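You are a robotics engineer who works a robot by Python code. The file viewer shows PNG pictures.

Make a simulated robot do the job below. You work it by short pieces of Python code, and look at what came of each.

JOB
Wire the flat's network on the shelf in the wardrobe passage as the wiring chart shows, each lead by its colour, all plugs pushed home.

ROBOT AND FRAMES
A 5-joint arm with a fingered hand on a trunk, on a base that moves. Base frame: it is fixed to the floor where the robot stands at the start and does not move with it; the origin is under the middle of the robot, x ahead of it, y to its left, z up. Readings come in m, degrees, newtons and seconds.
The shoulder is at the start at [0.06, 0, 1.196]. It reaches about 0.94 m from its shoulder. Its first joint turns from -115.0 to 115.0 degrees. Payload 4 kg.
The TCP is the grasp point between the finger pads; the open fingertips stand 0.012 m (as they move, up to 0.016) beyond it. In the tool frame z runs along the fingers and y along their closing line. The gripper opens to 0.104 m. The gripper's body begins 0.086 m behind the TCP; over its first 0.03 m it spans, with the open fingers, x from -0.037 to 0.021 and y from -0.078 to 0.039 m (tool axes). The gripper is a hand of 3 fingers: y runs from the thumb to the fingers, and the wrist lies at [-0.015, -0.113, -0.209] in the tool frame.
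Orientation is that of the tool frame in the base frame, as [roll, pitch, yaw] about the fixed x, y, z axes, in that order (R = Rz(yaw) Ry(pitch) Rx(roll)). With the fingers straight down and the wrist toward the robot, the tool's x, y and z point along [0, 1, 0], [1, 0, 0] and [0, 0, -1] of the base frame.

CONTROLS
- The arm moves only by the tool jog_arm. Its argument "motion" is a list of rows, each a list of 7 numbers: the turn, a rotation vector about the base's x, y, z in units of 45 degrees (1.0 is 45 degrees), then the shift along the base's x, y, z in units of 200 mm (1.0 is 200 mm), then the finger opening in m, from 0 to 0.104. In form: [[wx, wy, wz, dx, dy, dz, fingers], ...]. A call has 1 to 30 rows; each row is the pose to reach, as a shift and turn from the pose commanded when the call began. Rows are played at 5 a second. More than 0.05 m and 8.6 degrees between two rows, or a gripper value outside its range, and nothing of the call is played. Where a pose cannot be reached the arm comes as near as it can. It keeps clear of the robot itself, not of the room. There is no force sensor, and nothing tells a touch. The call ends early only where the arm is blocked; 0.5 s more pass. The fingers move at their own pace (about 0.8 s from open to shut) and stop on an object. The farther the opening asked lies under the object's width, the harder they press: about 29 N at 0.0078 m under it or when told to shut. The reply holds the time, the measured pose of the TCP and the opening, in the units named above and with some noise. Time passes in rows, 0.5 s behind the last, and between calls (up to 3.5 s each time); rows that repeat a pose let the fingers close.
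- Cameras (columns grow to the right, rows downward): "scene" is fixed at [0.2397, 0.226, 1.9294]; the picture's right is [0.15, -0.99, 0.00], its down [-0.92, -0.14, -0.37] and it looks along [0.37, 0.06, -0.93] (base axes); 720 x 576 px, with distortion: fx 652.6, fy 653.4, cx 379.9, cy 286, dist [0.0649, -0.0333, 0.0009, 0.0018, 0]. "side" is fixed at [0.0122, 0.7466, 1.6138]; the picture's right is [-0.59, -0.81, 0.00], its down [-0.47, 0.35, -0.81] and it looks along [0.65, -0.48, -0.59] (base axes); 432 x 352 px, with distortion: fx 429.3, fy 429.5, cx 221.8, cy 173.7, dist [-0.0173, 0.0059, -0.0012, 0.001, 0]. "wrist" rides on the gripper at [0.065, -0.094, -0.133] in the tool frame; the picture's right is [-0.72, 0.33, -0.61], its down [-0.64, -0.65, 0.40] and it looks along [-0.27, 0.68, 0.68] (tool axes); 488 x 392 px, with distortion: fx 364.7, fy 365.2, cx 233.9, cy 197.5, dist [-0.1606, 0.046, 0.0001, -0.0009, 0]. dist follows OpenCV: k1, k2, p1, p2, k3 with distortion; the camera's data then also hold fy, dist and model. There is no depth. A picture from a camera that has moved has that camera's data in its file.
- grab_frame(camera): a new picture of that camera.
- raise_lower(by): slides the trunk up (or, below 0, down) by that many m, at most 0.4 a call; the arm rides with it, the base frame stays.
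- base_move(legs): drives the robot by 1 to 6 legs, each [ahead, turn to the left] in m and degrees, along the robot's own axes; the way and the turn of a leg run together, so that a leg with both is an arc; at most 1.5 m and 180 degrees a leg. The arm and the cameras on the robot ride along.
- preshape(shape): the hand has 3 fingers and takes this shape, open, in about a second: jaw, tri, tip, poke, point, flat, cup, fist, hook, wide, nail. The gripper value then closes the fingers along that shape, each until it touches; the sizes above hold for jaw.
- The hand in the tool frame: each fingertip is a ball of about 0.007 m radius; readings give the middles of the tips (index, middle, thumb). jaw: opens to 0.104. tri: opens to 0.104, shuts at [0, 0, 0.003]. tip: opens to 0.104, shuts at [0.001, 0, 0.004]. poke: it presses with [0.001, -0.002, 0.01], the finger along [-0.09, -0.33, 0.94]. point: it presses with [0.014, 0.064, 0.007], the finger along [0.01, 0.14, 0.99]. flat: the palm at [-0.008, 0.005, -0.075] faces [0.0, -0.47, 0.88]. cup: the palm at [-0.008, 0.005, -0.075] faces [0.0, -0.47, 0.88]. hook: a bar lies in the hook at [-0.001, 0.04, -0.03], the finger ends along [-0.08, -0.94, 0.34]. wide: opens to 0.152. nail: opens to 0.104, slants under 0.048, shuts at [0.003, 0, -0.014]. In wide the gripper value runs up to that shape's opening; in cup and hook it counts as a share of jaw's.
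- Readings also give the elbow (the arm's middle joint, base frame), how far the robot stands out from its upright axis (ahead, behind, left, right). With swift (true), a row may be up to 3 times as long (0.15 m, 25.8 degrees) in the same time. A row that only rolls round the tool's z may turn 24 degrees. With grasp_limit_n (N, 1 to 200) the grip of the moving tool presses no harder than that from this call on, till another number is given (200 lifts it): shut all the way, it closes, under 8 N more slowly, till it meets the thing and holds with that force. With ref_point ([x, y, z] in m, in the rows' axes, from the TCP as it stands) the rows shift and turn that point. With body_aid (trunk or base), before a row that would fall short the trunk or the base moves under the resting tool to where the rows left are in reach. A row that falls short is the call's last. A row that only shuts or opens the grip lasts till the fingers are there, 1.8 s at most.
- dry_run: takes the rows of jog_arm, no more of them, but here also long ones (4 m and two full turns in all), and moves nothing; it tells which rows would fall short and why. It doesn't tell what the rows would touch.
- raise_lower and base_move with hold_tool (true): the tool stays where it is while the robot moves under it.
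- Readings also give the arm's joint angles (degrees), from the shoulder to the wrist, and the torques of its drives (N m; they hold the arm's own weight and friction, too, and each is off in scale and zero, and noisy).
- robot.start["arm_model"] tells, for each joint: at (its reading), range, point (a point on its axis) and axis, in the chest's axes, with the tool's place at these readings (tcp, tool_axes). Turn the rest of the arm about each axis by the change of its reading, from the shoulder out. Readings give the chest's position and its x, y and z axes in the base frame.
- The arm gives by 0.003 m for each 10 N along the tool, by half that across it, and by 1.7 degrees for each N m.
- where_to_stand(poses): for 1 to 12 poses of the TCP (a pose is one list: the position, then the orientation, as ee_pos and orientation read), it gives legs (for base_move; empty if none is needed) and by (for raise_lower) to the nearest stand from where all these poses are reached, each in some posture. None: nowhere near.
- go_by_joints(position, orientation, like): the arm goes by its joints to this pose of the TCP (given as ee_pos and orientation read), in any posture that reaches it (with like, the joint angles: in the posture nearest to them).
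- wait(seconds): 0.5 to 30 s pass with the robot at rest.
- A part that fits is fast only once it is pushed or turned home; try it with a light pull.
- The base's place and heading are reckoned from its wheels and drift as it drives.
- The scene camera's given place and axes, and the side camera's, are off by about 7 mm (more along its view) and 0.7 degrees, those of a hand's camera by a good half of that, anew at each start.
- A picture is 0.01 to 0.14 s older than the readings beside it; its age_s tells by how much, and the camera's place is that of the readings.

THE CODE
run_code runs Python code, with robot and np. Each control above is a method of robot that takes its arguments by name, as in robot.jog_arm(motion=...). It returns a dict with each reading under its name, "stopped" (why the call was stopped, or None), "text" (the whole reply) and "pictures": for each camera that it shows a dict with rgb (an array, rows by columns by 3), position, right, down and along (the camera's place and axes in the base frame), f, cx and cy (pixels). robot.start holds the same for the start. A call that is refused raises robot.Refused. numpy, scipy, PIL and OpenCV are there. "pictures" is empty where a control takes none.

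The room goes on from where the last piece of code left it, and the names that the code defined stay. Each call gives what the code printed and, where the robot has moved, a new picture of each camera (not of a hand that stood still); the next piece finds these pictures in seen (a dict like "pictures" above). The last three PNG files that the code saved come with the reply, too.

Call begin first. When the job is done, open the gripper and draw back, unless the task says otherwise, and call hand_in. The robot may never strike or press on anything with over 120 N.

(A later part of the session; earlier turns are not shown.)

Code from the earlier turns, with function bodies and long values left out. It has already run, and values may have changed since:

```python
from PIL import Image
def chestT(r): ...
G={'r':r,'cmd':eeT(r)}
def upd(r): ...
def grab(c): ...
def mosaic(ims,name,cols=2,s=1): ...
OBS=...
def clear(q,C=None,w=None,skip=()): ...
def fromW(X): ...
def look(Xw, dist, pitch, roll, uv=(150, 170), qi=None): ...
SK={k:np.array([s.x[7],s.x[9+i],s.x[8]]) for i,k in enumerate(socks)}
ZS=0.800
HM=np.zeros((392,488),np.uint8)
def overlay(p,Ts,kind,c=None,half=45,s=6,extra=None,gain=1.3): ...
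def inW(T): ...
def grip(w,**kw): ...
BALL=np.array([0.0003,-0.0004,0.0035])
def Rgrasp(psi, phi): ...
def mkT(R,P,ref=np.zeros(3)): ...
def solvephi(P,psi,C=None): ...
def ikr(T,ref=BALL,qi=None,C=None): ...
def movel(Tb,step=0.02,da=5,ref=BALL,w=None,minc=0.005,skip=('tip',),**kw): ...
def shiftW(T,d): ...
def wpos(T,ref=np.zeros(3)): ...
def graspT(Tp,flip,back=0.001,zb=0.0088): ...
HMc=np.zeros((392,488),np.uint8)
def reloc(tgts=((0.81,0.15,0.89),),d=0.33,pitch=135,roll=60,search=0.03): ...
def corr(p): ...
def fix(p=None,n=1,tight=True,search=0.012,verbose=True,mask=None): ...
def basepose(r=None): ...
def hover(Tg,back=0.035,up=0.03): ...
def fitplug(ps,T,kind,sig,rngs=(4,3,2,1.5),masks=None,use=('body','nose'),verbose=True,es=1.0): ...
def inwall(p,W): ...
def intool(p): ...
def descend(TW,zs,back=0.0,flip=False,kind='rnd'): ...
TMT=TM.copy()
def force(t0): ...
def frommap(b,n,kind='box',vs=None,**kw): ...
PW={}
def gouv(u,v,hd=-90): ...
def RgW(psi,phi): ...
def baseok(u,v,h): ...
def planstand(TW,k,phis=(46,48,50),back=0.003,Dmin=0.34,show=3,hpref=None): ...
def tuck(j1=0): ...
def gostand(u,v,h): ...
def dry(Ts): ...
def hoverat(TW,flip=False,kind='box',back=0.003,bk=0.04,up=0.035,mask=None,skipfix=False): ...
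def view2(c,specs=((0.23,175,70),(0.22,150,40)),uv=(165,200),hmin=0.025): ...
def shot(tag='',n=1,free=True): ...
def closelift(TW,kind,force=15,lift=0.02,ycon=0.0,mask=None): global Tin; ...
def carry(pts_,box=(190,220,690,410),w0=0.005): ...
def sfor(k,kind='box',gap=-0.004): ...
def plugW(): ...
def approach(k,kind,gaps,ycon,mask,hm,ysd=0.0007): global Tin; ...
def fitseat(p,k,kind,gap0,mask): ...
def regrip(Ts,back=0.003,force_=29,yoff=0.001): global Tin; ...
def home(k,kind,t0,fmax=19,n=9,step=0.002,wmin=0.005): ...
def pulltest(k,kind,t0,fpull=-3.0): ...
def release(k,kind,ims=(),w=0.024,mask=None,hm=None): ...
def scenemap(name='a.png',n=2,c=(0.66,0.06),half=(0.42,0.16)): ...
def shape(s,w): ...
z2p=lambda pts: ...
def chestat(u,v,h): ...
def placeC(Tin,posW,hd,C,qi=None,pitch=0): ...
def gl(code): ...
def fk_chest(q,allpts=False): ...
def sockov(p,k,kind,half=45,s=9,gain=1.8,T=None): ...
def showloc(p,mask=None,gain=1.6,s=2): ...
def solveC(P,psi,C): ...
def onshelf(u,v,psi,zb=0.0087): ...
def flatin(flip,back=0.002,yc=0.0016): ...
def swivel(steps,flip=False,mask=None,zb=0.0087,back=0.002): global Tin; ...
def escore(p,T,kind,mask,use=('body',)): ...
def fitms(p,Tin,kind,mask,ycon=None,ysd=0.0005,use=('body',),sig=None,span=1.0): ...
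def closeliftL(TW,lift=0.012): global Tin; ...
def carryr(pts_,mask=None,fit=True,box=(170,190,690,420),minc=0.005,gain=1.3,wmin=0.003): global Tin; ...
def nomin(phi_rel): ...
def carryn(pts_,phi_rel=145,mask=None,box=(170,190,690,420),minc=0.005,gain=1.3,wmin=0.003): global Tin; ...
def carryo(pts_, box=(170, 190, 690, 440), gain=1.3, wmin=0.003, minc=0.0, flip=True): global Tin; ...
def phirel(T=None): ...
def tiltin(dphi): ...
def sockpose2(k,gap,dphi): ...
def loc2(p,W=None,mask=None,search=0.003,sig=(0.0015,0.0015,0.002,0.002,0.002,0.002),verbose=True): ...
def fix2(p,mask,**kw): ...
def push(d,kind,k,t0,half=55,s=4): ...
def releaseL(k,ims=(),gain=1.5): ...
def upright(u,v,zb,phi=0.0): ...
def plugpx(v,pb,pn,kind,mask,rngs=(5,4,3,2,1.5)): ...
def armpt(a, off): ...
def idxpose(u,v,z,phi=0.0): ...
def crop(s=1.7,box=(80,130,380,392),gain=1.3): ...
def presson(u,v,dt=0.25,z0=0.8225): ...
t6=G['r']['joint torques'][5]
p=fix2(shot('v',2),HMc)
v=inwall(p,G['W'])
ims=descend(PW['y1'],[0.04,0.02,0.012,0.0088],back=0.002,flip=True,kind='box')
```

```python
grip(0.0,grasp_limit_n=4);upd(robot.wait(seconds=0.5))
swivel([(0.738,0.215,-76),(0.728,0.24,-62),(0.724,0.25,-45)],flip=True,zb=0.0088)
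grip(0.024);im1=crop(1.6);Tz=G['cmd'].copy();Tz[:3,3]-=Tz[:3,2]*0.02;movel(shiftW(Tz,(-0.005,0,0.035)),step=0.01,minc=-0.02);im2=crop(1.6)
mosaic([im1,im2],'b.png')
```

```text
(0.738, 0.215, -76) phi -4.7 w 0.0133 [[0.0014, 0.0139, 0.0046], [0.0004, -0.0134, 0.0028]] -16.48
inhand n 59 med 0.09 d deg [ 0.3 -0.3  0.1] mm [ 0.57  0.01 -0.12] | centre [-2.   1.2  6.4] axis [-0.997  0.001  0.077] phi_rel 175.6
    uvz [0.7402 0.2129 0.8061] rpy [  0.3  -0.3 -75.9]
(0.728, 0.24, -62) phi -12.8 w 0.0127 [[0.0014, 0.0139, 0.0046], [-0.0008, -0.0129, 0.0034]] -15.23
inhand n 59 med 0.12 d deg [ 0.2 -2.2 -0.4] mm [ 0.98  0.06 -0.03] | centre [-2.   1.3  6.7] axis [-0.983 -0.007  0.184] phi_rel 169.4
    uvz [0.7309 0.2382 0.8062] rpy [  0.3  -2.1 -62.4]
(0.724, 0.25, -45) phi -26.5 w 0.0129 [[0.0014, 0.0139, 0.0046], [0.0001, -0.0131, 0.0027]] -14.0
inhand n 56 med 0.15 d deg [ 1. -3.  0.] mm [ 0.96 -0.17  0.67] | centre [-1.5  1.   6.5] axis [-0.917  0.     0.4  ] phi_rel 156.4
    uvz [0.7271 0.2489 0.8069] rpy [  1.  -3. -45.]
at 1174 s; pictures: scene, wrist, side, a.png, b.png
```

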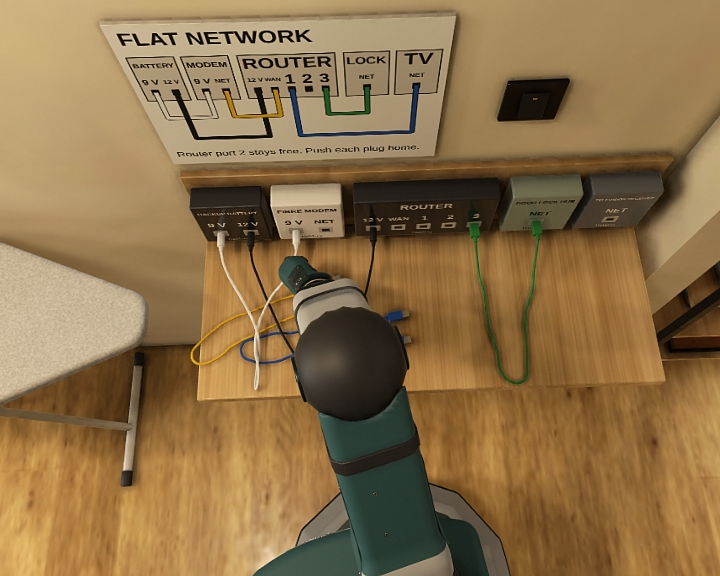

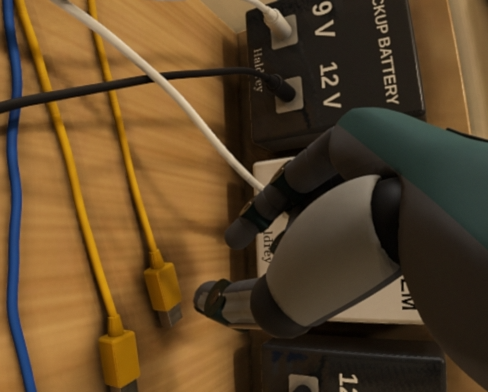

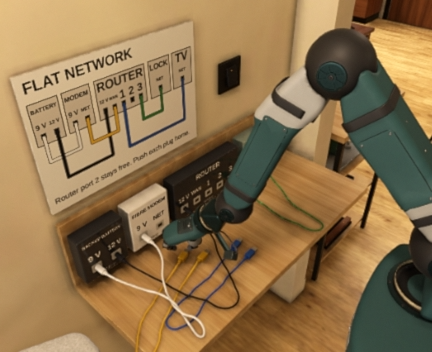

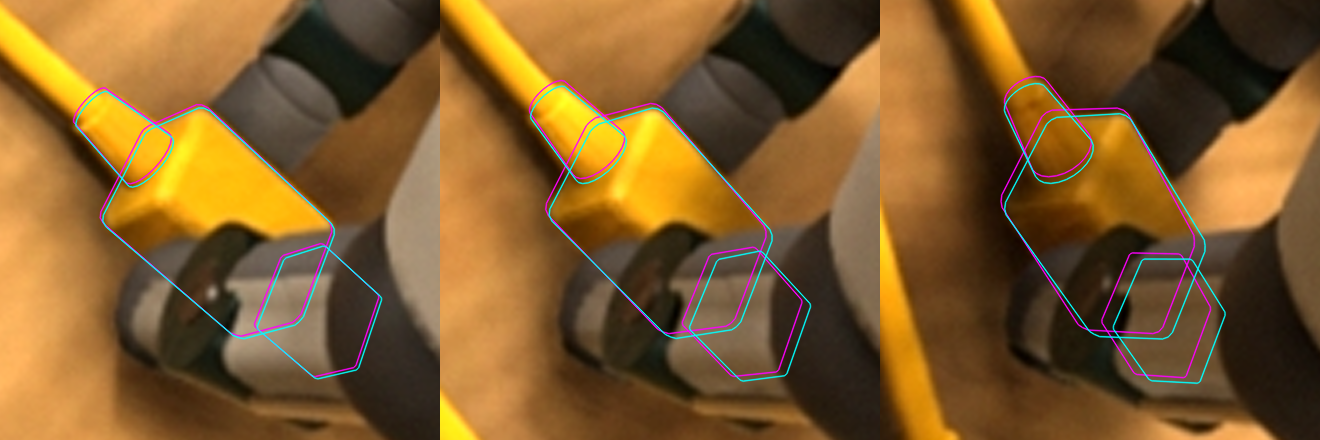

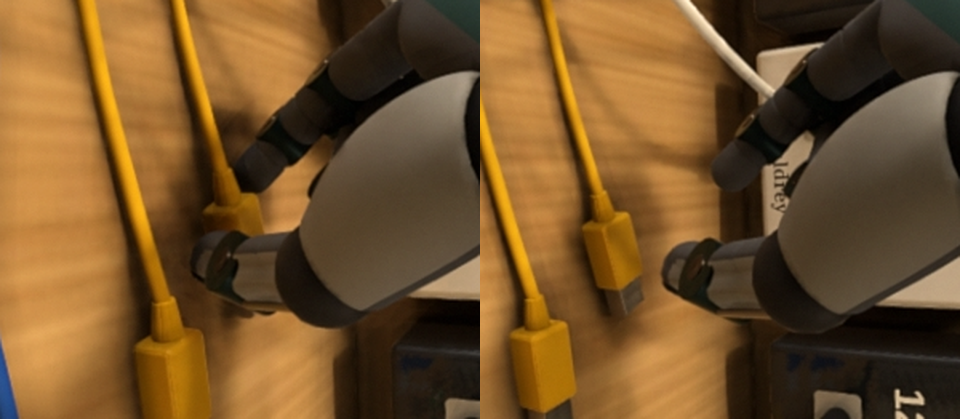

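```python
movel(shiftW(G['cmd'],(-0.05,0,0.08)),minc=0.0);tuck(60);v=scenemap()
```

```text
at 1184 s; pictures: scene, wrist, side, a.png
```

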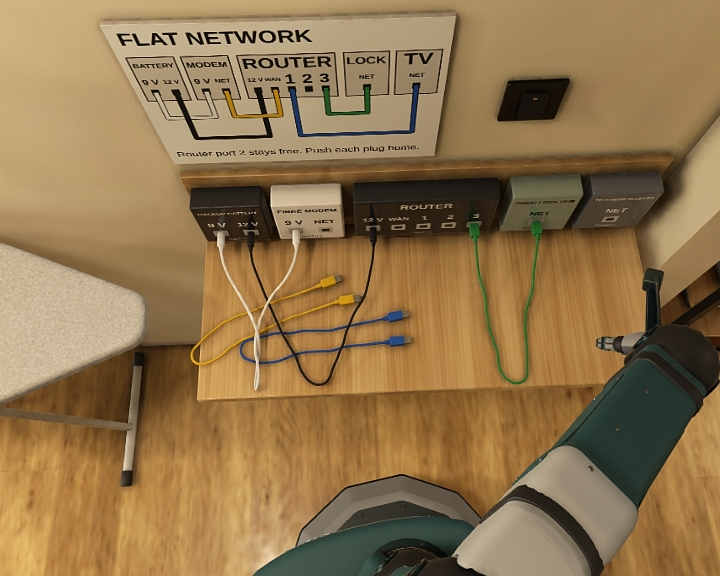

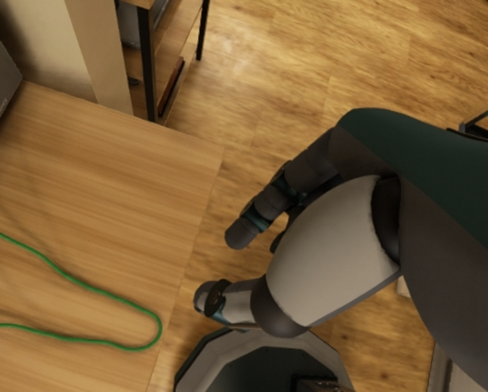

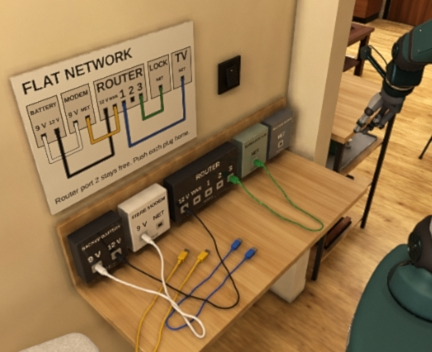

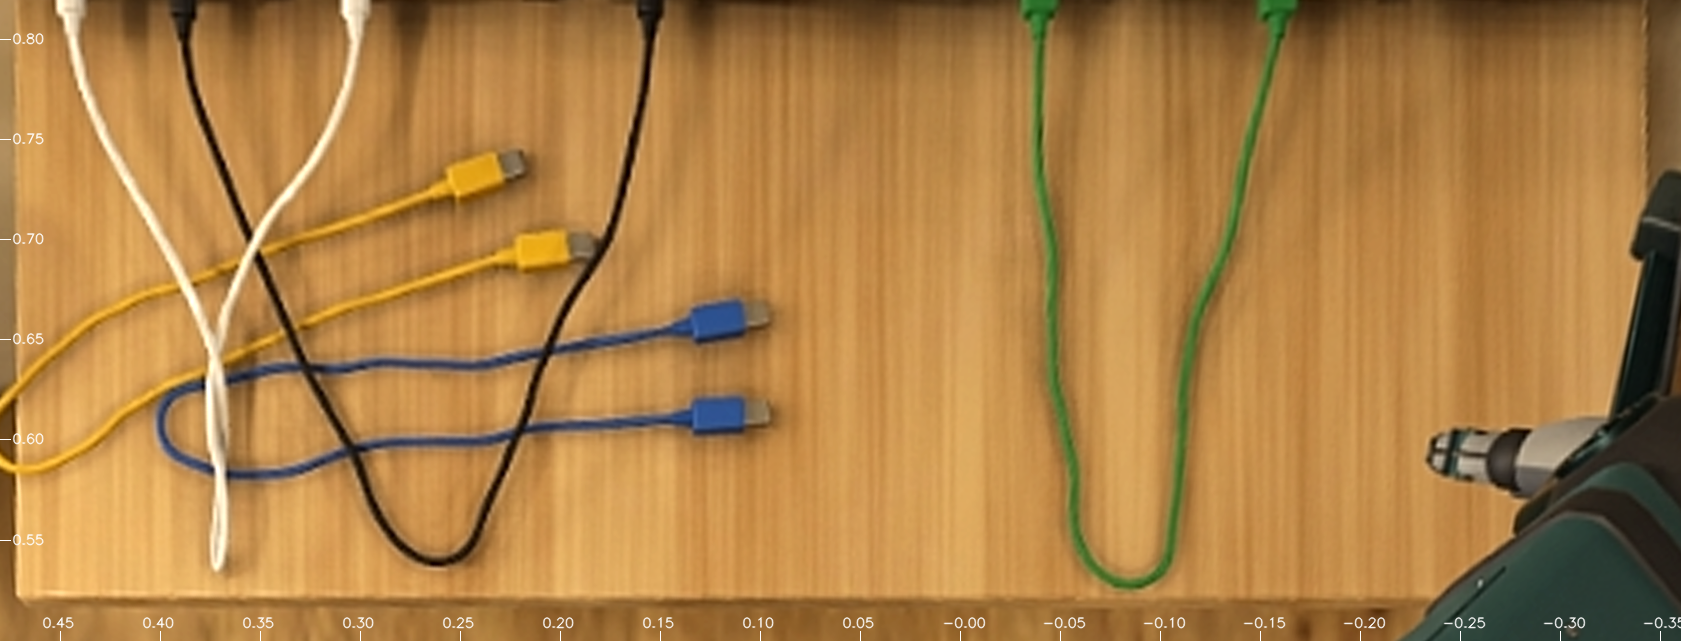

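```python
import inspect
v=scenemap('a.png')
print(basepose(), G['r']['joint angles'], G['w'])
Image.fromarray(grab('side')['rgb']).resize((864,704)).save('b.png')
```

```text
(np.float64(0.15460966933907433), np.float64(0.12098538530253858), np.float64(10.116684138963462)) [59.9, -5.0, 0.0, 124.9, 0.0, 40.0, 60.1] 0.024
at 1184 s; pictures: a.png, b.png
```

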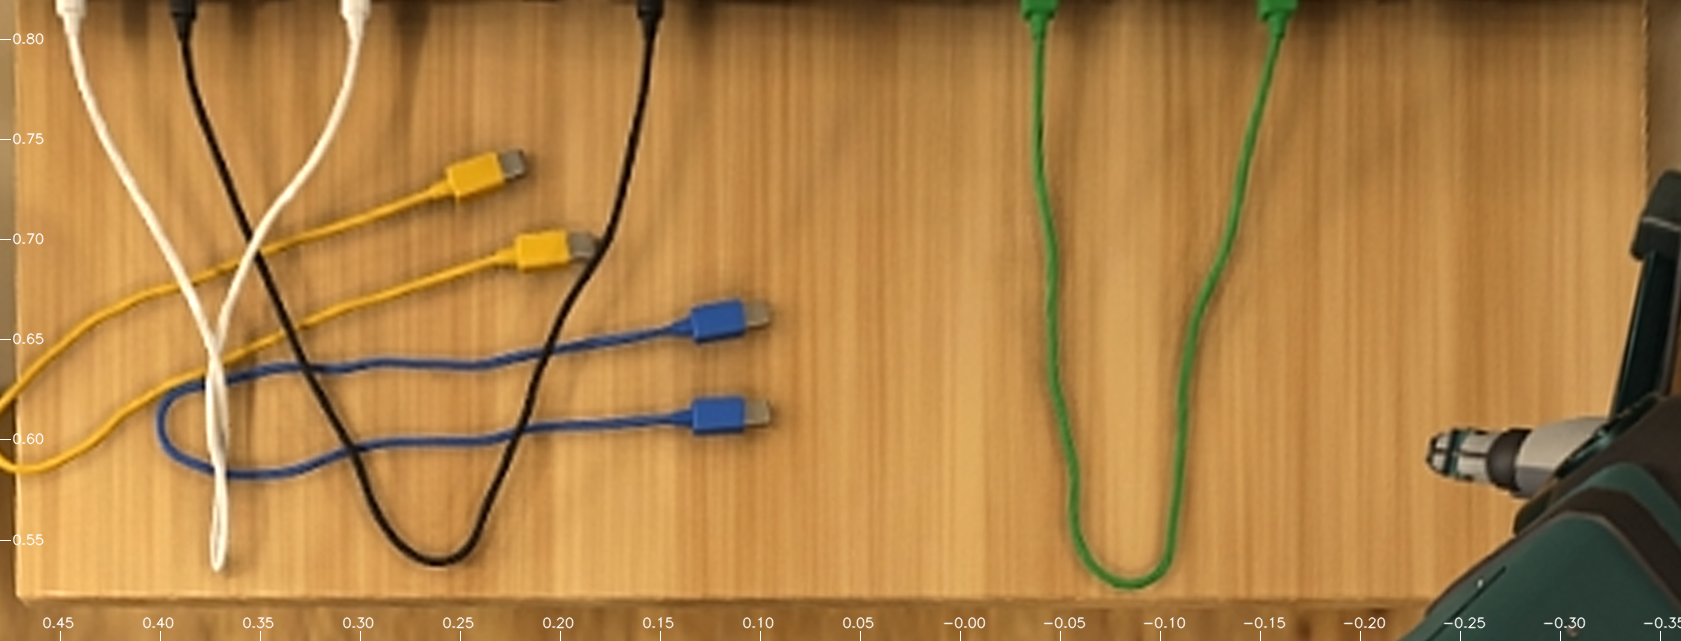

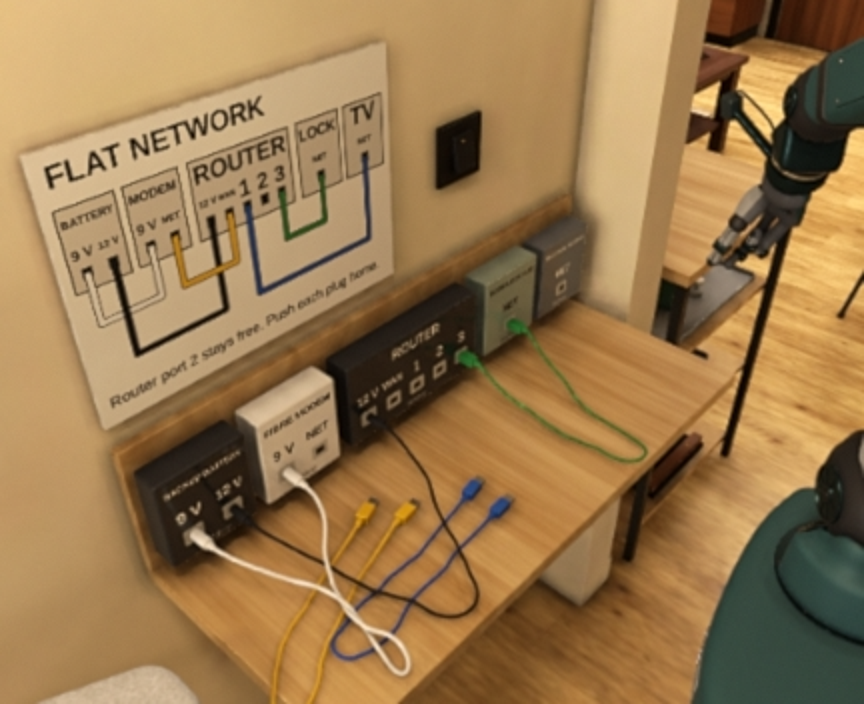

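```python
q=G['r']['joint angles']
for h in range(10,101,15):print(h,clear(q,chestat(0.155,0.121,h)),round(baseok(0.155,0.121,h),3))
for t in np.linspace(0,1,6):
    u,v=0.155+0.078*t,0.121-0.489*t;print(round(u,3),round(v,3),clear(q,chestat(u,v,99)),round(baseok(u,v,99),3))
print(OBS)
C=chestat(0.233,-0.368,90)
for hd in(-69,-50,-30,-15,0):
    P=fromW((0.73,0.243,ZS+0.0087));phi=solvephi(P,hd+180,C);T=mkT(Rgrasp(hd+180,phi),P,BALL);qq,M,ep,eo=ikr(T,qi=[40,0,0,100,0,40,0],C=C);print(hd,round(phi,1),qq.round(1),round(ep,4),round(eo,2),clear(qq,C,skip=('tip',)))
P=fromW(SK['mN']-np.array([0.021,0,0]));phi=solvephi(P,180,C);T=mkT(Rgrasp(180,phi),P,BALL);qq,M,ep,eo=ikr(T,qi=qq,C=C);print(round(phi,1),qq.round(1),round(ep,4),round(eo,2),clear(qq,C,skip=('tip',)))
```

```text
10 (0.265, 'cam-pillar') 0.162
25 (0.2467, 'cam-wall') 0.108
40 (0.2212, 'cam-wall') 0.071
55 (0.2214, 'tip-boxes') 0.052
70 (0.2441, 'tip-boxes') 0.053
85 (0.2174, 'tip-iron') 0.074
100 (0.1748, 'tip-iron') 0.054
0.155 0.121 (0.1752, 'tip-iron') 0.057
0.171 0.023 (0.2296, 'tip-iron') 0.041
0.186 -0.075 (0.2758, 'tip-shelf') 0.026
0.202 -0.172 (0.2744, 'tip-shelf') 0.01
0.217 -0.27 (0.2739, 'tip-shelf') -0.005
0.233 -0.368 (0.2739, 'tip-shelf') -0.021
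{'shelf': ([0.52, -0.35, 0.77], [0.9, 0.475, 0.8]), 'boxes': ([np.float64(0.8095964262153285), -0.335, 0.83], [0.9, 0.462, 0.967]), 'back': ([0.85, -0.33, 0.8], [0.9, 0.49, 1.01]), 'wall': ([0.86, -0.4, 0], [1.2, 3, 3]), 'pillar': ([0.73, -0.5, 0], [1.2, -0.355, 3]), 'iron': ([0.5, 0.54, 0.7], [0.87, 2, 0.92]), 'rack': ([0.6, -1.3, 0], [1.2, -0.48, 2.0]), 'wardrobe': ([-1.2, -0.5, 0], [-0.5, 3, 3])}
-69 19.9 [44.6 65.2  0.  69.5  0.   4.  31.1] 0.0 0.07 (0.0345, 'palm-boxes')
-50 4.7 [43.6 67.1  0.  62.1  0.  13.5  7.9] 0.0 0.08 (0.038, 'finger-shelf')
-30 -9.6 [ 42.4  67.2   0.   61.6   0.   13.1 -15.7] 0.0 0.08 (0.0376, 'thumb-shelf')
-15 -22.1 [ 41.4  65.6   0.   66.8   0.    5.3 -33.9] 0.0 0.07 (0.0351, 'finger-shelf')
0 -39.9 [ 40.4  64.    0.   76.8   0.  -13.  -54.3] 0.0 0.05 (0.0282, 'thumb-shelf')
-45.7 [ 43.5  62.5   0.   70.9   0.   -9.5 -59.6] 0.0 0.05 (0.0379, 'finger-boxes')
at 1184 s; pictures: none, as the robot has not moved
```

```python
gouv(0.233,-0.368,90)
for t in((0.81,0.15,0.89),(0.81,0.0,0.89),(0.81,-0.1,0.89)):
  for roll in (60,0,-40):
    q,e=look(t,0.33,135,roll,uv=(170,130));print(t,roll,q.round(1),round(e,4),clear(q))
```

```text
turn 88.99103406655576 drive -0.49522898842919255
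base [ 0.218  -0.3677 97.14  ]
base [ 0.218  -0.3675 90.1106]
(0.81, 0.15, 0.89) 60 [ 53.9  29.    0.  119.    0.  -13.   60. ] 0.0 (0.1058, 'finger-boxes')
(0.81, 0.15, 0.89) 0 [ 58.1  28.1   0.  111.3   0.   -4.4   0. ] 0.0 (0.0728, 'tip-boxes')
(0.81, 0.15, 0.89) -40 [ 57.8  29.1   0.  101.8   0.    4.1 -40. ] 0.0 (0.0455, 'tip-boxes')
(0.81, 0.0, 0.89) 60 [ 64.3  20.6   0.  134.8   0.  -20.4  60. ] 0.0 (0.1243, 'finger-boxes')
(0.81, 0.0, 0.89) 0 [ 69.1  18.4   0.  127.9   0.  -11.2   0. ] 0.0 (0.0937, 'finger-boxes')
(0.81, 0.0, 0.89) -40 [ 68.7  18.3   0.  119.4   0.   -2.6 -40. ] 0.0 (0.0635, 'tip-boxes')
(0.81, -0.1, 0.89) 60 [ 72.6  16.6   0.  142.2   0.  -23.8  60. ] 0.0 (0.1336, 'tip-shelf')
(0.81, -0.1, 0.89) 0 [ 77.6  13.6   0.  135.5   0.  -14.1   0. ] 0.0 (0.107, 'finger-boxes')
(0.81, -0.1, 0.89) -40 [ 77.2  13.    0.  127.2   0.   -5.2 -40. ] 0.0 (0.077, 'tip-boxes')
at 1193 s; pictures: scene, wrist, side
```

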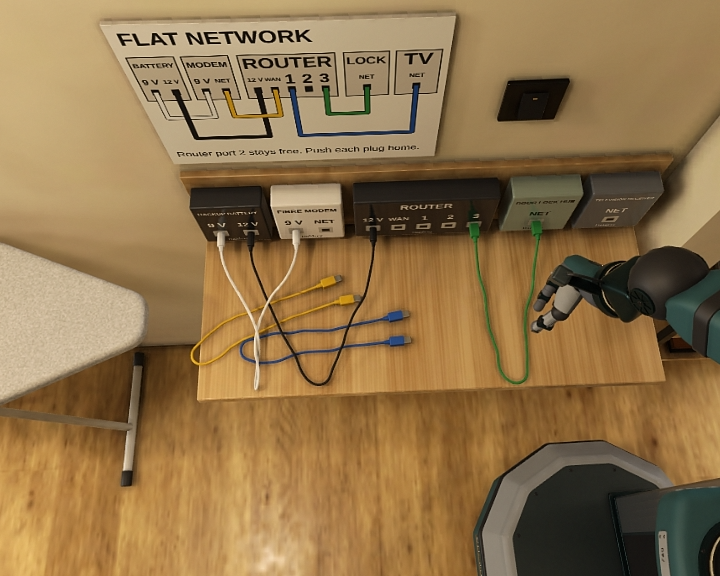

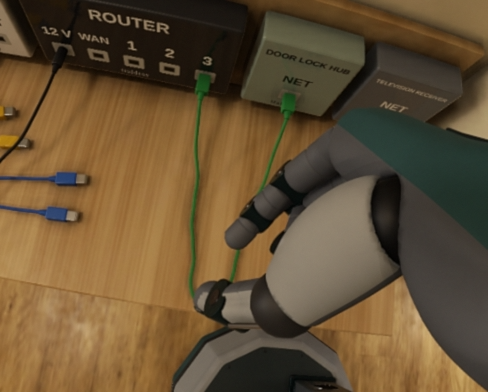

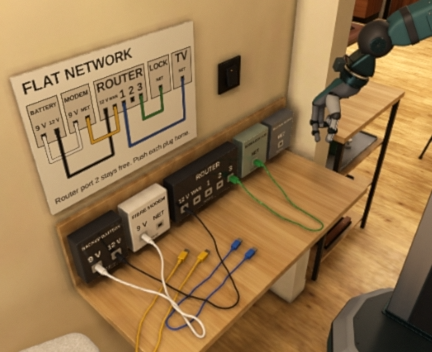

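```python
ps=reloc(((0.81,0.15,0.89),),roll=60)
C=chestT(G['r'])
qq=[40,0,0,100,0,40,0]
for hd in(-69,-30,0):
    P=fromW((0.73,0.243,ZS+0.0087));phi=solvephi(P,hd+180,C);T=mkT(Rgrasp(hd+180,phi),P,BALL);qq,M,ep,eo=ikr(T,qi=qq,C=C);print(hd,round(phi,1),qq.round(1),round(ep,4),round(eo,2),clear(qq,C,skip=('tip',)))
P=fromW(SK['mN']-np.array([0.013,0,0]));phi=solvephi(P,180,C);T=mkT(Rgrasp(180,phi),P,BALL);qq,M,ep,eo=ikr(T,qi=qq,C=C);print(round(phi,1),qq.round(1),round(ep,4),round(eo,2),clear(qq,C,skip=('tip',)))
```

```text
loc n 12 rms px 0.06 rot [ 0.05 -0.01 -1.14] shift mm [-0.  -7.7  0.7] 
base [ 0.2261 -0.3669 91.2348]
-69 19.4 [46.2 65.9  0.  67.5  0.   5.3 30.6] 0.0 0.0 (0.0349, 'palm-boxes')
-30 -10.1 [ 44.1  68.    0.   59.8   0.   13.9 -16.1] 0.0 0.0 (0.0376, 'thumb-shelf')
0 -40.8 [ 42.   64.5   0.   75.7   0.  -13.2 -54.9] 0.0 0.0 (0.0278, 'finger-shelf')
-47.5 [ 45.5  64.1   0.   68.2   0.   -9.8 -61. ] 0.0 0.0 (0.0309, 'thumb-boxes')
at 1195 s; pictures: scene, wrist, side
```

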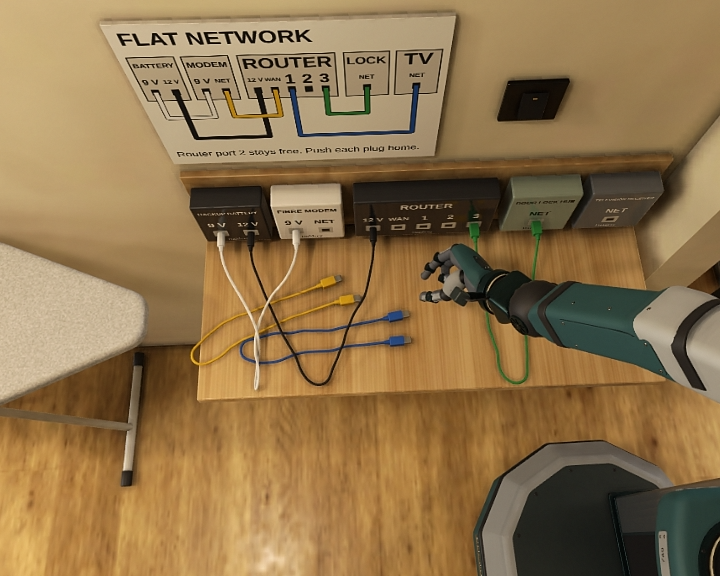

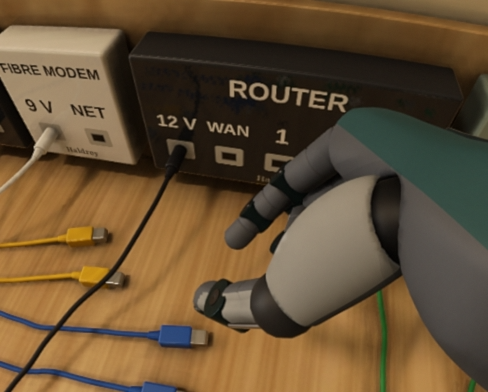

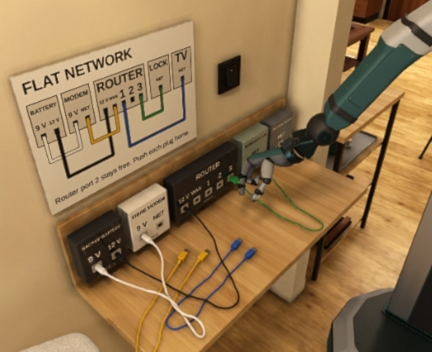

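```python
p=fix(n=2,mask=HMc|HM);v=inwall(p,G['W'])
PW['y1']=plugpx(v,(80,236),(100,236),'box',HMc)
PW['y2']=plugpx(v,(94,276),(116,280),'box',HMc)
PW['b1']=plugpx(v,(177,337),(201,339),'box',HMc)
im=overlay(v,[PW['y1']],'box',half=50,s=5,gain=1.3);im2=overlay(v,[PW['y2']],'box',half=50,s=5,gain=1.3);im3=overlay(v,[PW['b1']],'box',half=50,s=5,gain=1.3)
mosaic([im,im2,im3],'a.png',3)
print(G['cv'])
Tg,phi=graspT(G['W']@PW['y1'],True,0.003,0.011);print(phi)
Th=hover(Tg,0.02,0.045);qh,M,ep,eo=ikr(Th);print(qh.round(1),clear(qh),wpos(M,BALL))
```

```text
loc n 12 rms px 0.05 rot [ 0.02 -0.01  0.01] shift mm [-0.  -0.1 -0. ] 
fit n 58 med px 0.28 d deg [-0.  -0.   5.9] mm [ 1.14 -0.49  0.  ]
uvz [0.7303 0.2422 0.8063] rpy [ -0.   -0.  -71.4]
fit n 59 med px 0.22 d deg [ 0.  -0.   4.7] mm [ 1.94 -0.59 -0.  ]
uvz [0.6932 0.2088 0.8063] rpy [ -0.   -0.  -82.5]
fit n 72 med px 0.18 d deg [ 0.  -0.   1.2] mm [-0.49  0.41 -0.  ]
uvz [0.6584 0.1206 0.8063] rpy [ -0.   -0.  -80.8]
(245, 262)
21.814875605348593
[47.5 58.6  0.  74.1  0.   5.  32.9] (0.0301, 'finger-boxes') [0.7357 0.2261 0.856 ]
at 1196 s; pictures: scene, wrist, side, a.png
```

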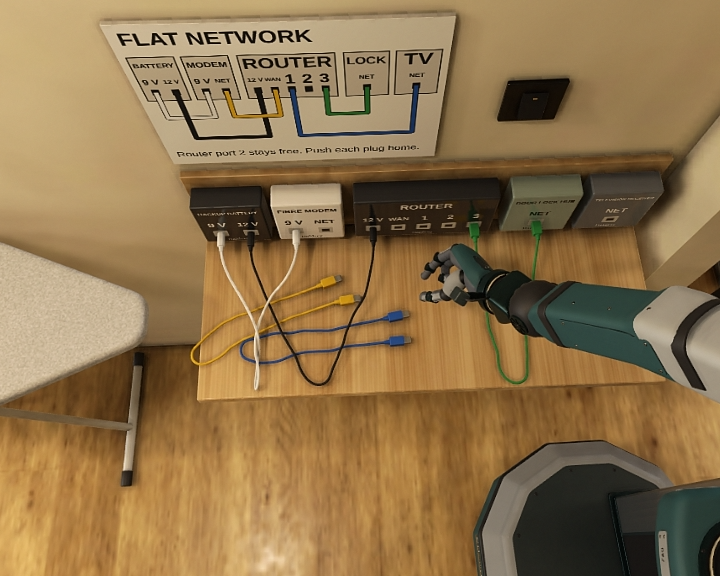

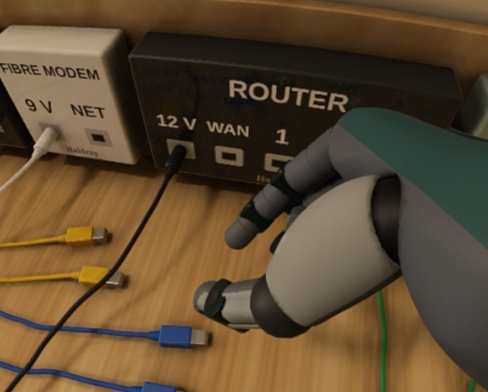

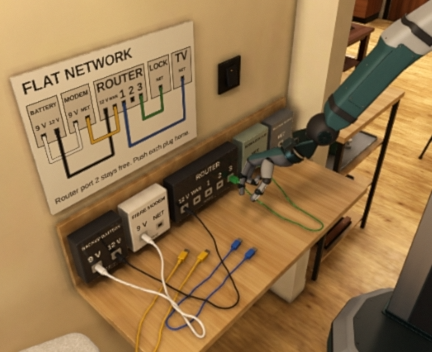

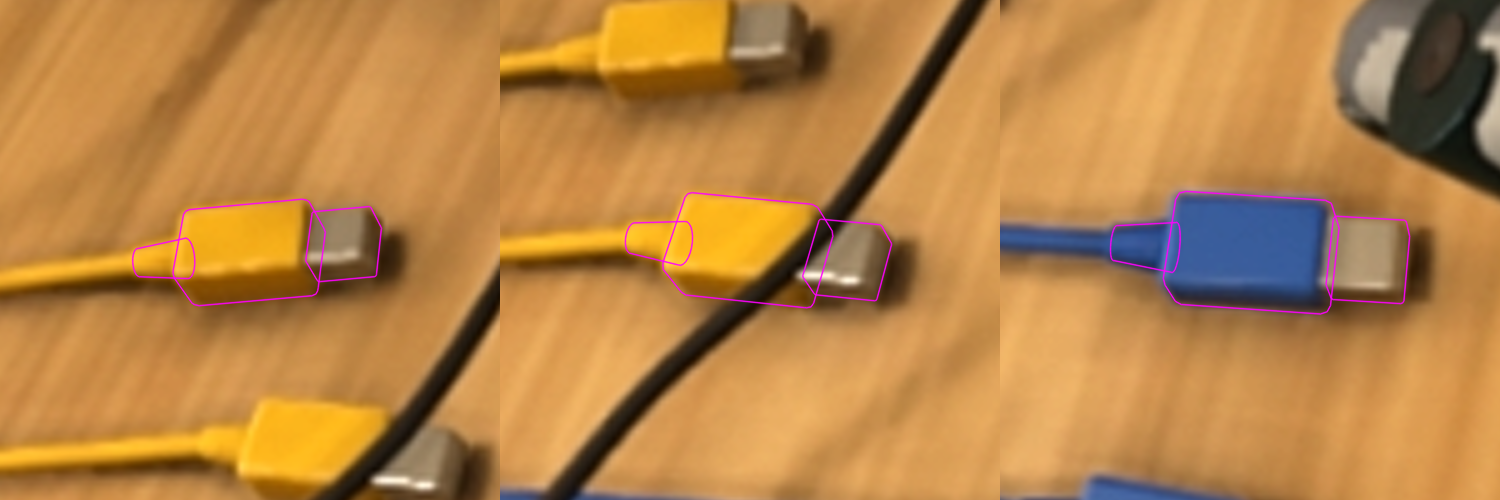

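```python
grip(0.026);G['cv']=(220,262)
TW=hoverat(PW['y1'],True,'box',0.003,0.012,0.04);PW['y1']=TW
```

```text
phi 21.814875346651096
[47.  59.8  0.  72.7  0.   5.2 33.3] (0.032, 'finger-boxes')
localize: too few 0 1
fit n 46 med px 0.11 d deg [-0.  -0.   0.1] mm [ 1.24 -1.51 -0.01]
uvz [0.7292 0.2405 0.8063] rpy [ -0.   -0.  -71.3]
at 1200 s; pictures: scene, wrist, side, a.png
```

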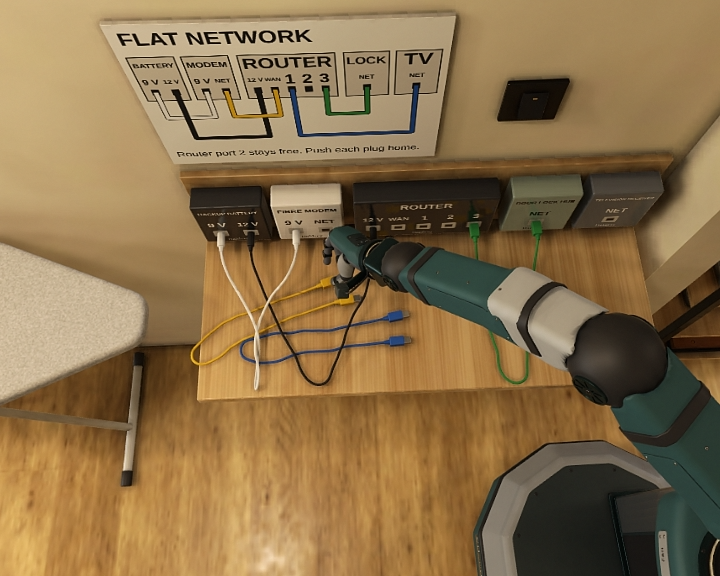

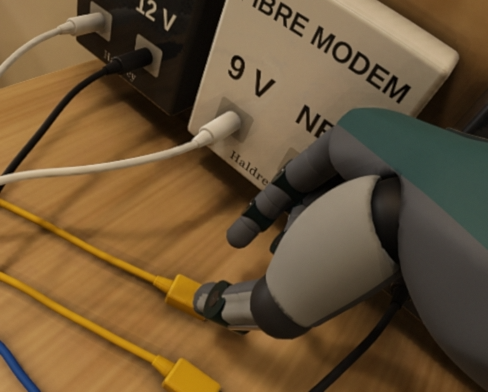

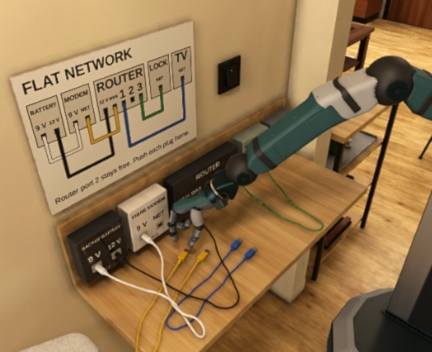

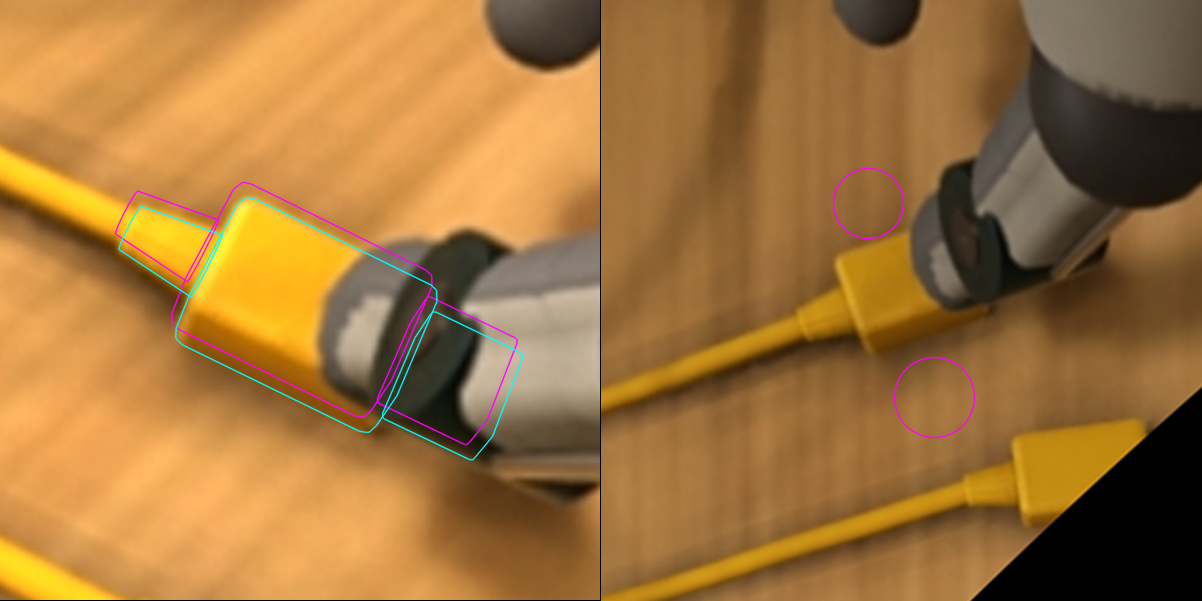

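```python
p=fix2(shot('fix',2),HMc,search=0.005);v=inwall(p,G['W'])
TW=fitplug(v,TW,'box',[1e-4,0.005,0.04,0.0015,0.0015,0.0002],masks=[HMc],use=('body',),rngs=(4,3,2,1.5));print(inW(G['W']@TW))
ims=descend(TW,(0.025,0.015),0.003,True,'box');mosaic(ims,'a.png')
```

```text
loc2 n 22 med px 0.09 rot [-0.13 -0.02 -0.01] shift mm [-0.8 -1.  -0.7]
fit n 43 med px 0.10 d deg [-0.   0.  -0.3] mm [-1.18  1.41  0.02]
uvz [0.7302 0.2421 0.8063] rpy [ -0.   -0.  -71.6]
localize: too few 0 1
0.025 None [-0.6, -22.84, 0.08, -6.89, 0.05, -0.7, 0.01] [[0.0001, 0.0195, 0.0037], [-0.0003, -0.0212, 0.0029]]
localize: too few 0 0
0.015 None [-0.67, -23.09, 0.3, -6.46, 0.03, -0.66, 0.0] [[0.0001, 0.0195, 0.0037], [-0.0003, -0.0212, 0.0029]]
at 1203 s; pictures: scene, wrist, side, a.png
```

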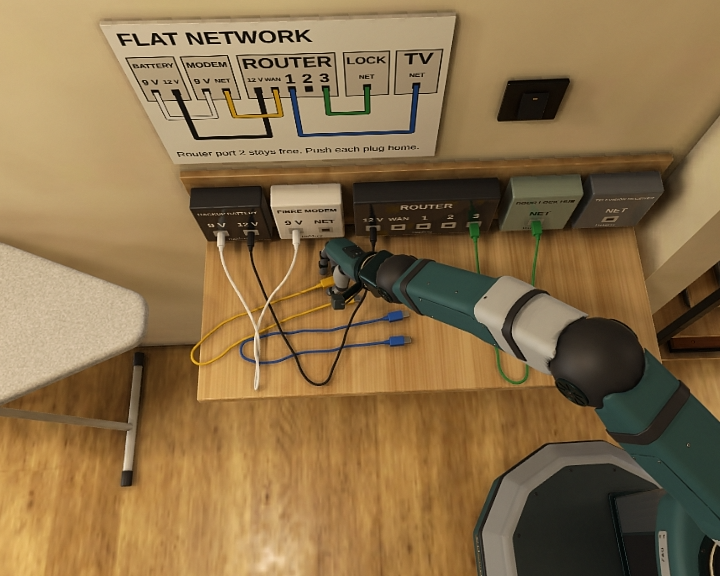

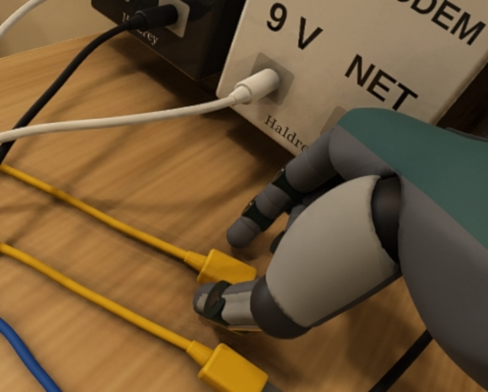

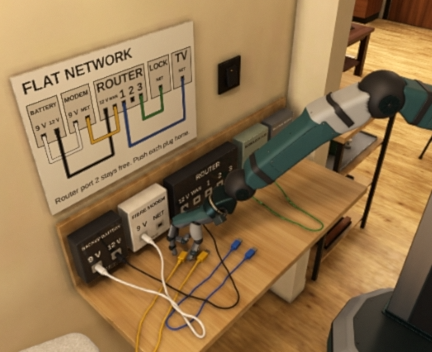

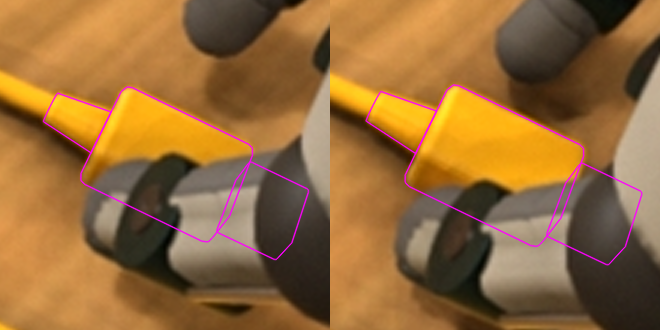

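```python
src='''
def trueW(p,Wref,**kw):
    W=loc2(corr(p),W=Wref,search=0.005,mask=HMc,sig=(0.002,0.002,0.002,0.003,0.003,0.003),verbose=False)
    return None if W is None else np.linalg.inv(W)@p['cmd']
'''
exec(src)
ims=descend(TW,(0.0087,),0.003,True,'box')
grip(0.0,grasp_limit_n=4);upd(robot.wait(seconds=0.6));print(G['r']['width'],G['r']['fingertips'])
c=wpos(G['cmd'],BALL);print(c)
swivel([(c[0],c[1],-62),(c[0]+0.001,c[1]+0.001,-47),(c[0]+0.002,c[1]+0.002,-32)],True,TMT,0.0087,0.003)
```

```text
0.0087 [0.7288 0.2446 0.8097] [-0.26, -21.32, 0.15, -5.61, 0.02, -0.43, -0.07] [[0.0001, 0.0195, 0.0037], [0.0008, -0.0215, 0.0034]]
0.0116 [[0.0017, 0.0123, 0.0043], [-0.0085, -0.003, -0.0504], [0.0009, -0.0152, 0.0029]]
[0.7292 0.2449 0.8087]
(np.float64(0.729228818820698), np.float64(0.2449363638181108), -62) phi 13.6 w 0.0091 [[0.0011, 0.0118, 0.005], [0.0014, -0.0141, 0.0032]] -20.69
inhand n 62 med 0.10 d deg [ 0.1  0.8 -1. ] mm [-0.64 -0.71 -1.87] | centre [-3.   0.5  7.1] axis [-0.975 -0.017 -0.223] phi_rel -167.1
    uvz [0.7311 0.2433 0.8044] rpy [  0.1   0.8 -63. ]
(np.float64(0.730228818820698), np.float64(0.2459363638181108), -47) phi 2.4 w 0.0094 [[0.0006, 0.0116, 0.0046], [0.0011, -0.0152, 0.0032]] -20.94
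inhand n 54 med 0.12 d deg [ 0.3  2.2 -2.1] mm [ 0.31 -0.68 -1.75] | centre [-3.2  0.5  7.6] axis [-0.999 -0.036 -0.003] phi_rel -179.8
    uvz [0.7332 0.2441 0.8045] rpy [  0.3   2.2 -49.1]
(np.float64(0.731228818820698), np.float64(0.2469363638181108), -32) phi -8.4 w 0.0095 [[0.0006, 0.0116, 0.0046], [0.0018, -0.0136, 0.0027]] -20.8
inhand n 52 med 0.16 d deg [ 0.6 -0.6 -1.1] mm [ 0.88 -0.63 -1.28] | centre [-3.   0.6  7.8] axis [-0.991 -0.02   0.135] phi_rel 172.2
    uvz [0.735  0.2457 0.805 ] rpy [  0.6  -0.6 -33.1]
at 1211 s; pictures: scene, wrist, side, a.png
```

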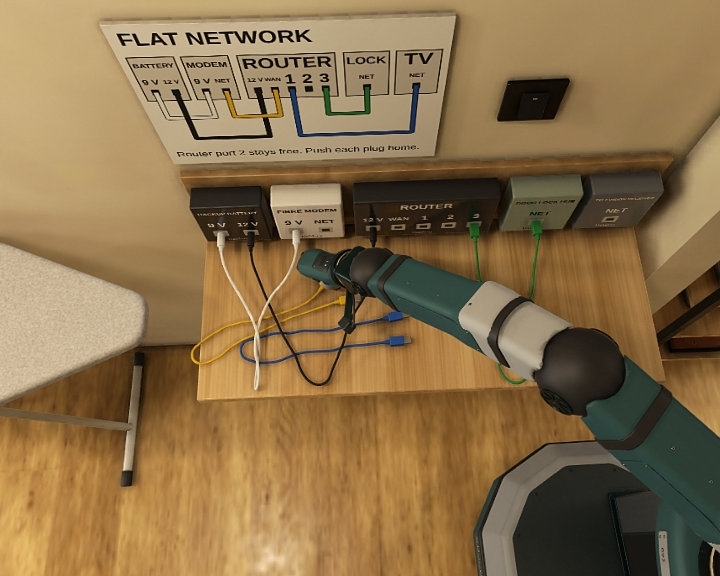

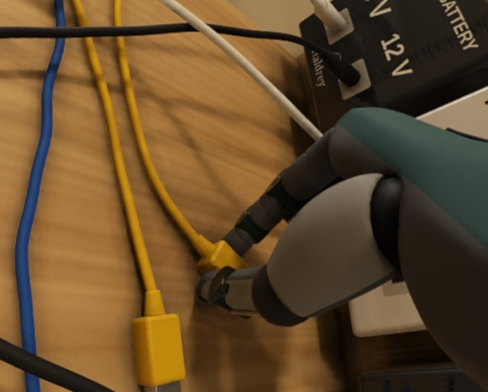

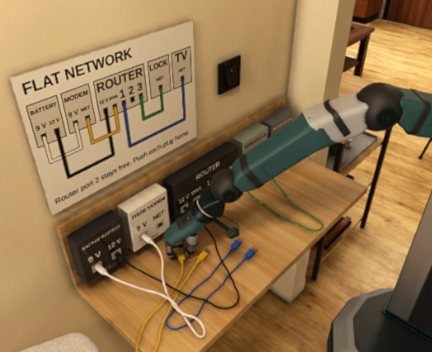

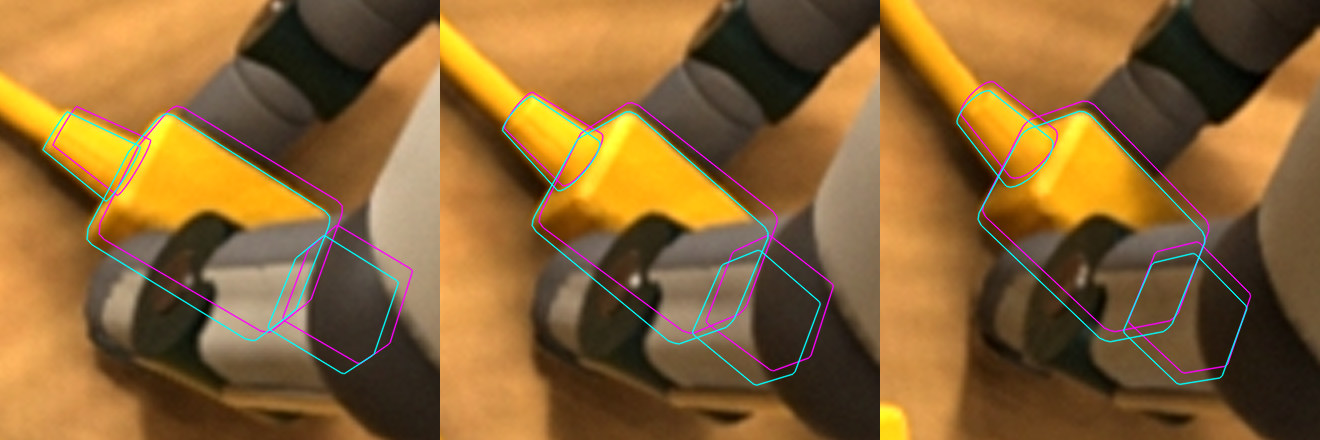

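```python
swivel([(0.732,0.247,-20),(0.732,0.247,-9),(0.732,0.247,0.5)],True,TMT,0.0075,0.003)
print(G['r']['joint torques'])
```

```text
(0.732, 0.247, -20) phi -17.9 w 0.0097 [[0.0006, 0.0116, 0.0046], [0.0018, -0.0136, 0.0027]] -19.58
inhand n 52 med 0.20 d deg [ 0.8 -2.1 -0.5] mm [ 0.77 -0.85 -1.8 ] | centre [-2.4  0.4  7.6] axis [-0.962 -0.009  0.272] phi_rel 164.2
    uvz [0.7358 0.2464 0.8044] rpy [  0.8  -2.1 -20.5]
(0.732, 0.247, -9) phi -28.7 w 0.0091 [[-0.0004, 0.0129, 0.0041], [0.0018, -0.0136, 0.0027]] -18.62
inhand n 51 med 0.19 d deg [ 1.  -2.1 -0.3] mm [ 0.9  -0.53 -1.24] | centre [-1.9  0.7  7.6] axis [-0.894 -0.006  0.448] phi_rel 153.4
    uvz [0.736  0.2474 0.805 ] rpy [ 1.  -2.1 -9.3]
(0.732, 0.247, 0.5) phi -41.5 w 0.0088 [[-0.0004, 0.0129, 0.0041], [-0.0003, -0.0136, 0.003]] -18.96
inhand n 28 med 0.10 d deg [ 0.5 -3.  -0.2] mm [ 1.2  -0.31 -0.88] | centre [-1.4  0.9  7.9] axis [-0.782 -0.003  0.623] phi_rel 141.5
    uvz [0.7362 0.2483 0.8054] rpy [ 0.5 -3.   0.3]
[0.39, -18.96, 0.29, -4.38, 0.05, 0.03, 0.09]
at 1216 s; pictures: scene, wrist, side, a.png
```

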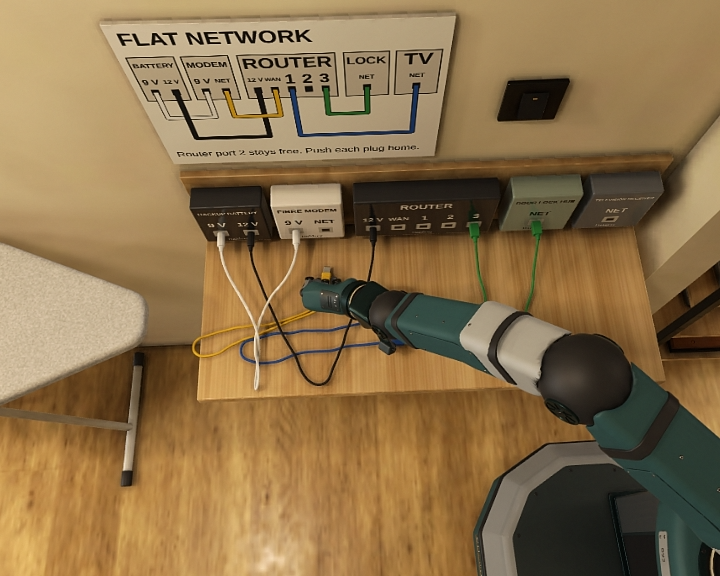

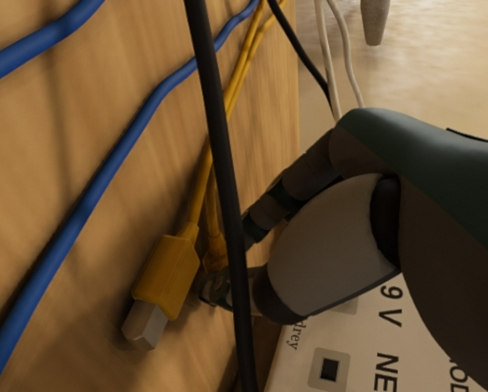

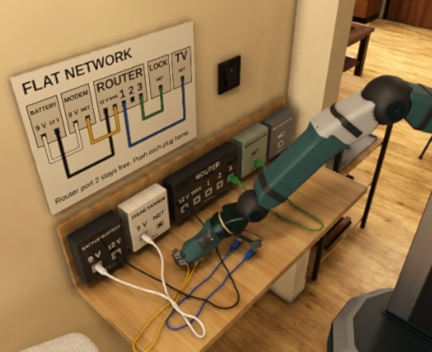

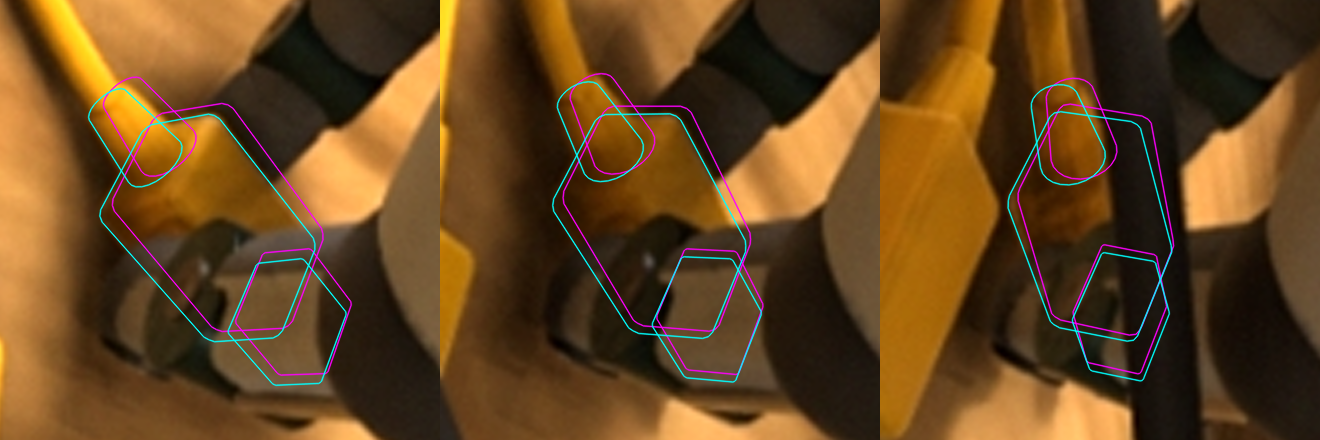

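```python
grip(0.0,grasp_limit_n=15);upd(robot.wait(seconds=0.5));print(G['r']['width'],G['r']['fingertips'][::2])
Tin=flatin(True,0.0035);T0=Tin.copy()
movel(shiftW(G['cmd'],(0,0,0.03)),step=0.006,minc=-0.02);p=shot('push',2);print(G['r']['width'],G['r']['fingertips'][::2],G['r']['joint torques'])
Tin=fitms(p,Tin,'box',TMT,ycon=0.0008)
print(inW(G['cmd']@Tin))
mosaic([overlay(intool(p),[T0,Tin],'box',half=55,s=6,gain=2.0),overlay(intool(p),[],'box',half=55,s=6,gain=2.0) if False else crop(p,G['cv'],55,6) if False else overlay(intool(p),[Tin],'box',half=55,s=6,gain=3.0)],'a.png',2)
```

```text
0.0079 [[0.0022, 0.0102, 0.0039], [0.0011, -0.0134, 0.0027]]
0.0088 [[0.0013, 0.0128, 0.0053], [0.003, -0.0138, 0.003]] [-0.49, -22.09, 0.36, -6.63, -0.01, -0.77, 0.01]
ycon 0.0008 scores [43, 43, 42, 42, 42, 40, 31, 8, 3] centre [-0.6  0.7  7.8] axis [-0.807 -0.022  0.59 ] phi_rel 143.8
uvz [0.7355 0.2481 0.8349] rpy [ 1.7 -5.3 -0.8]
at 1219 s; pictures: scene, wrist, side, a.png
```

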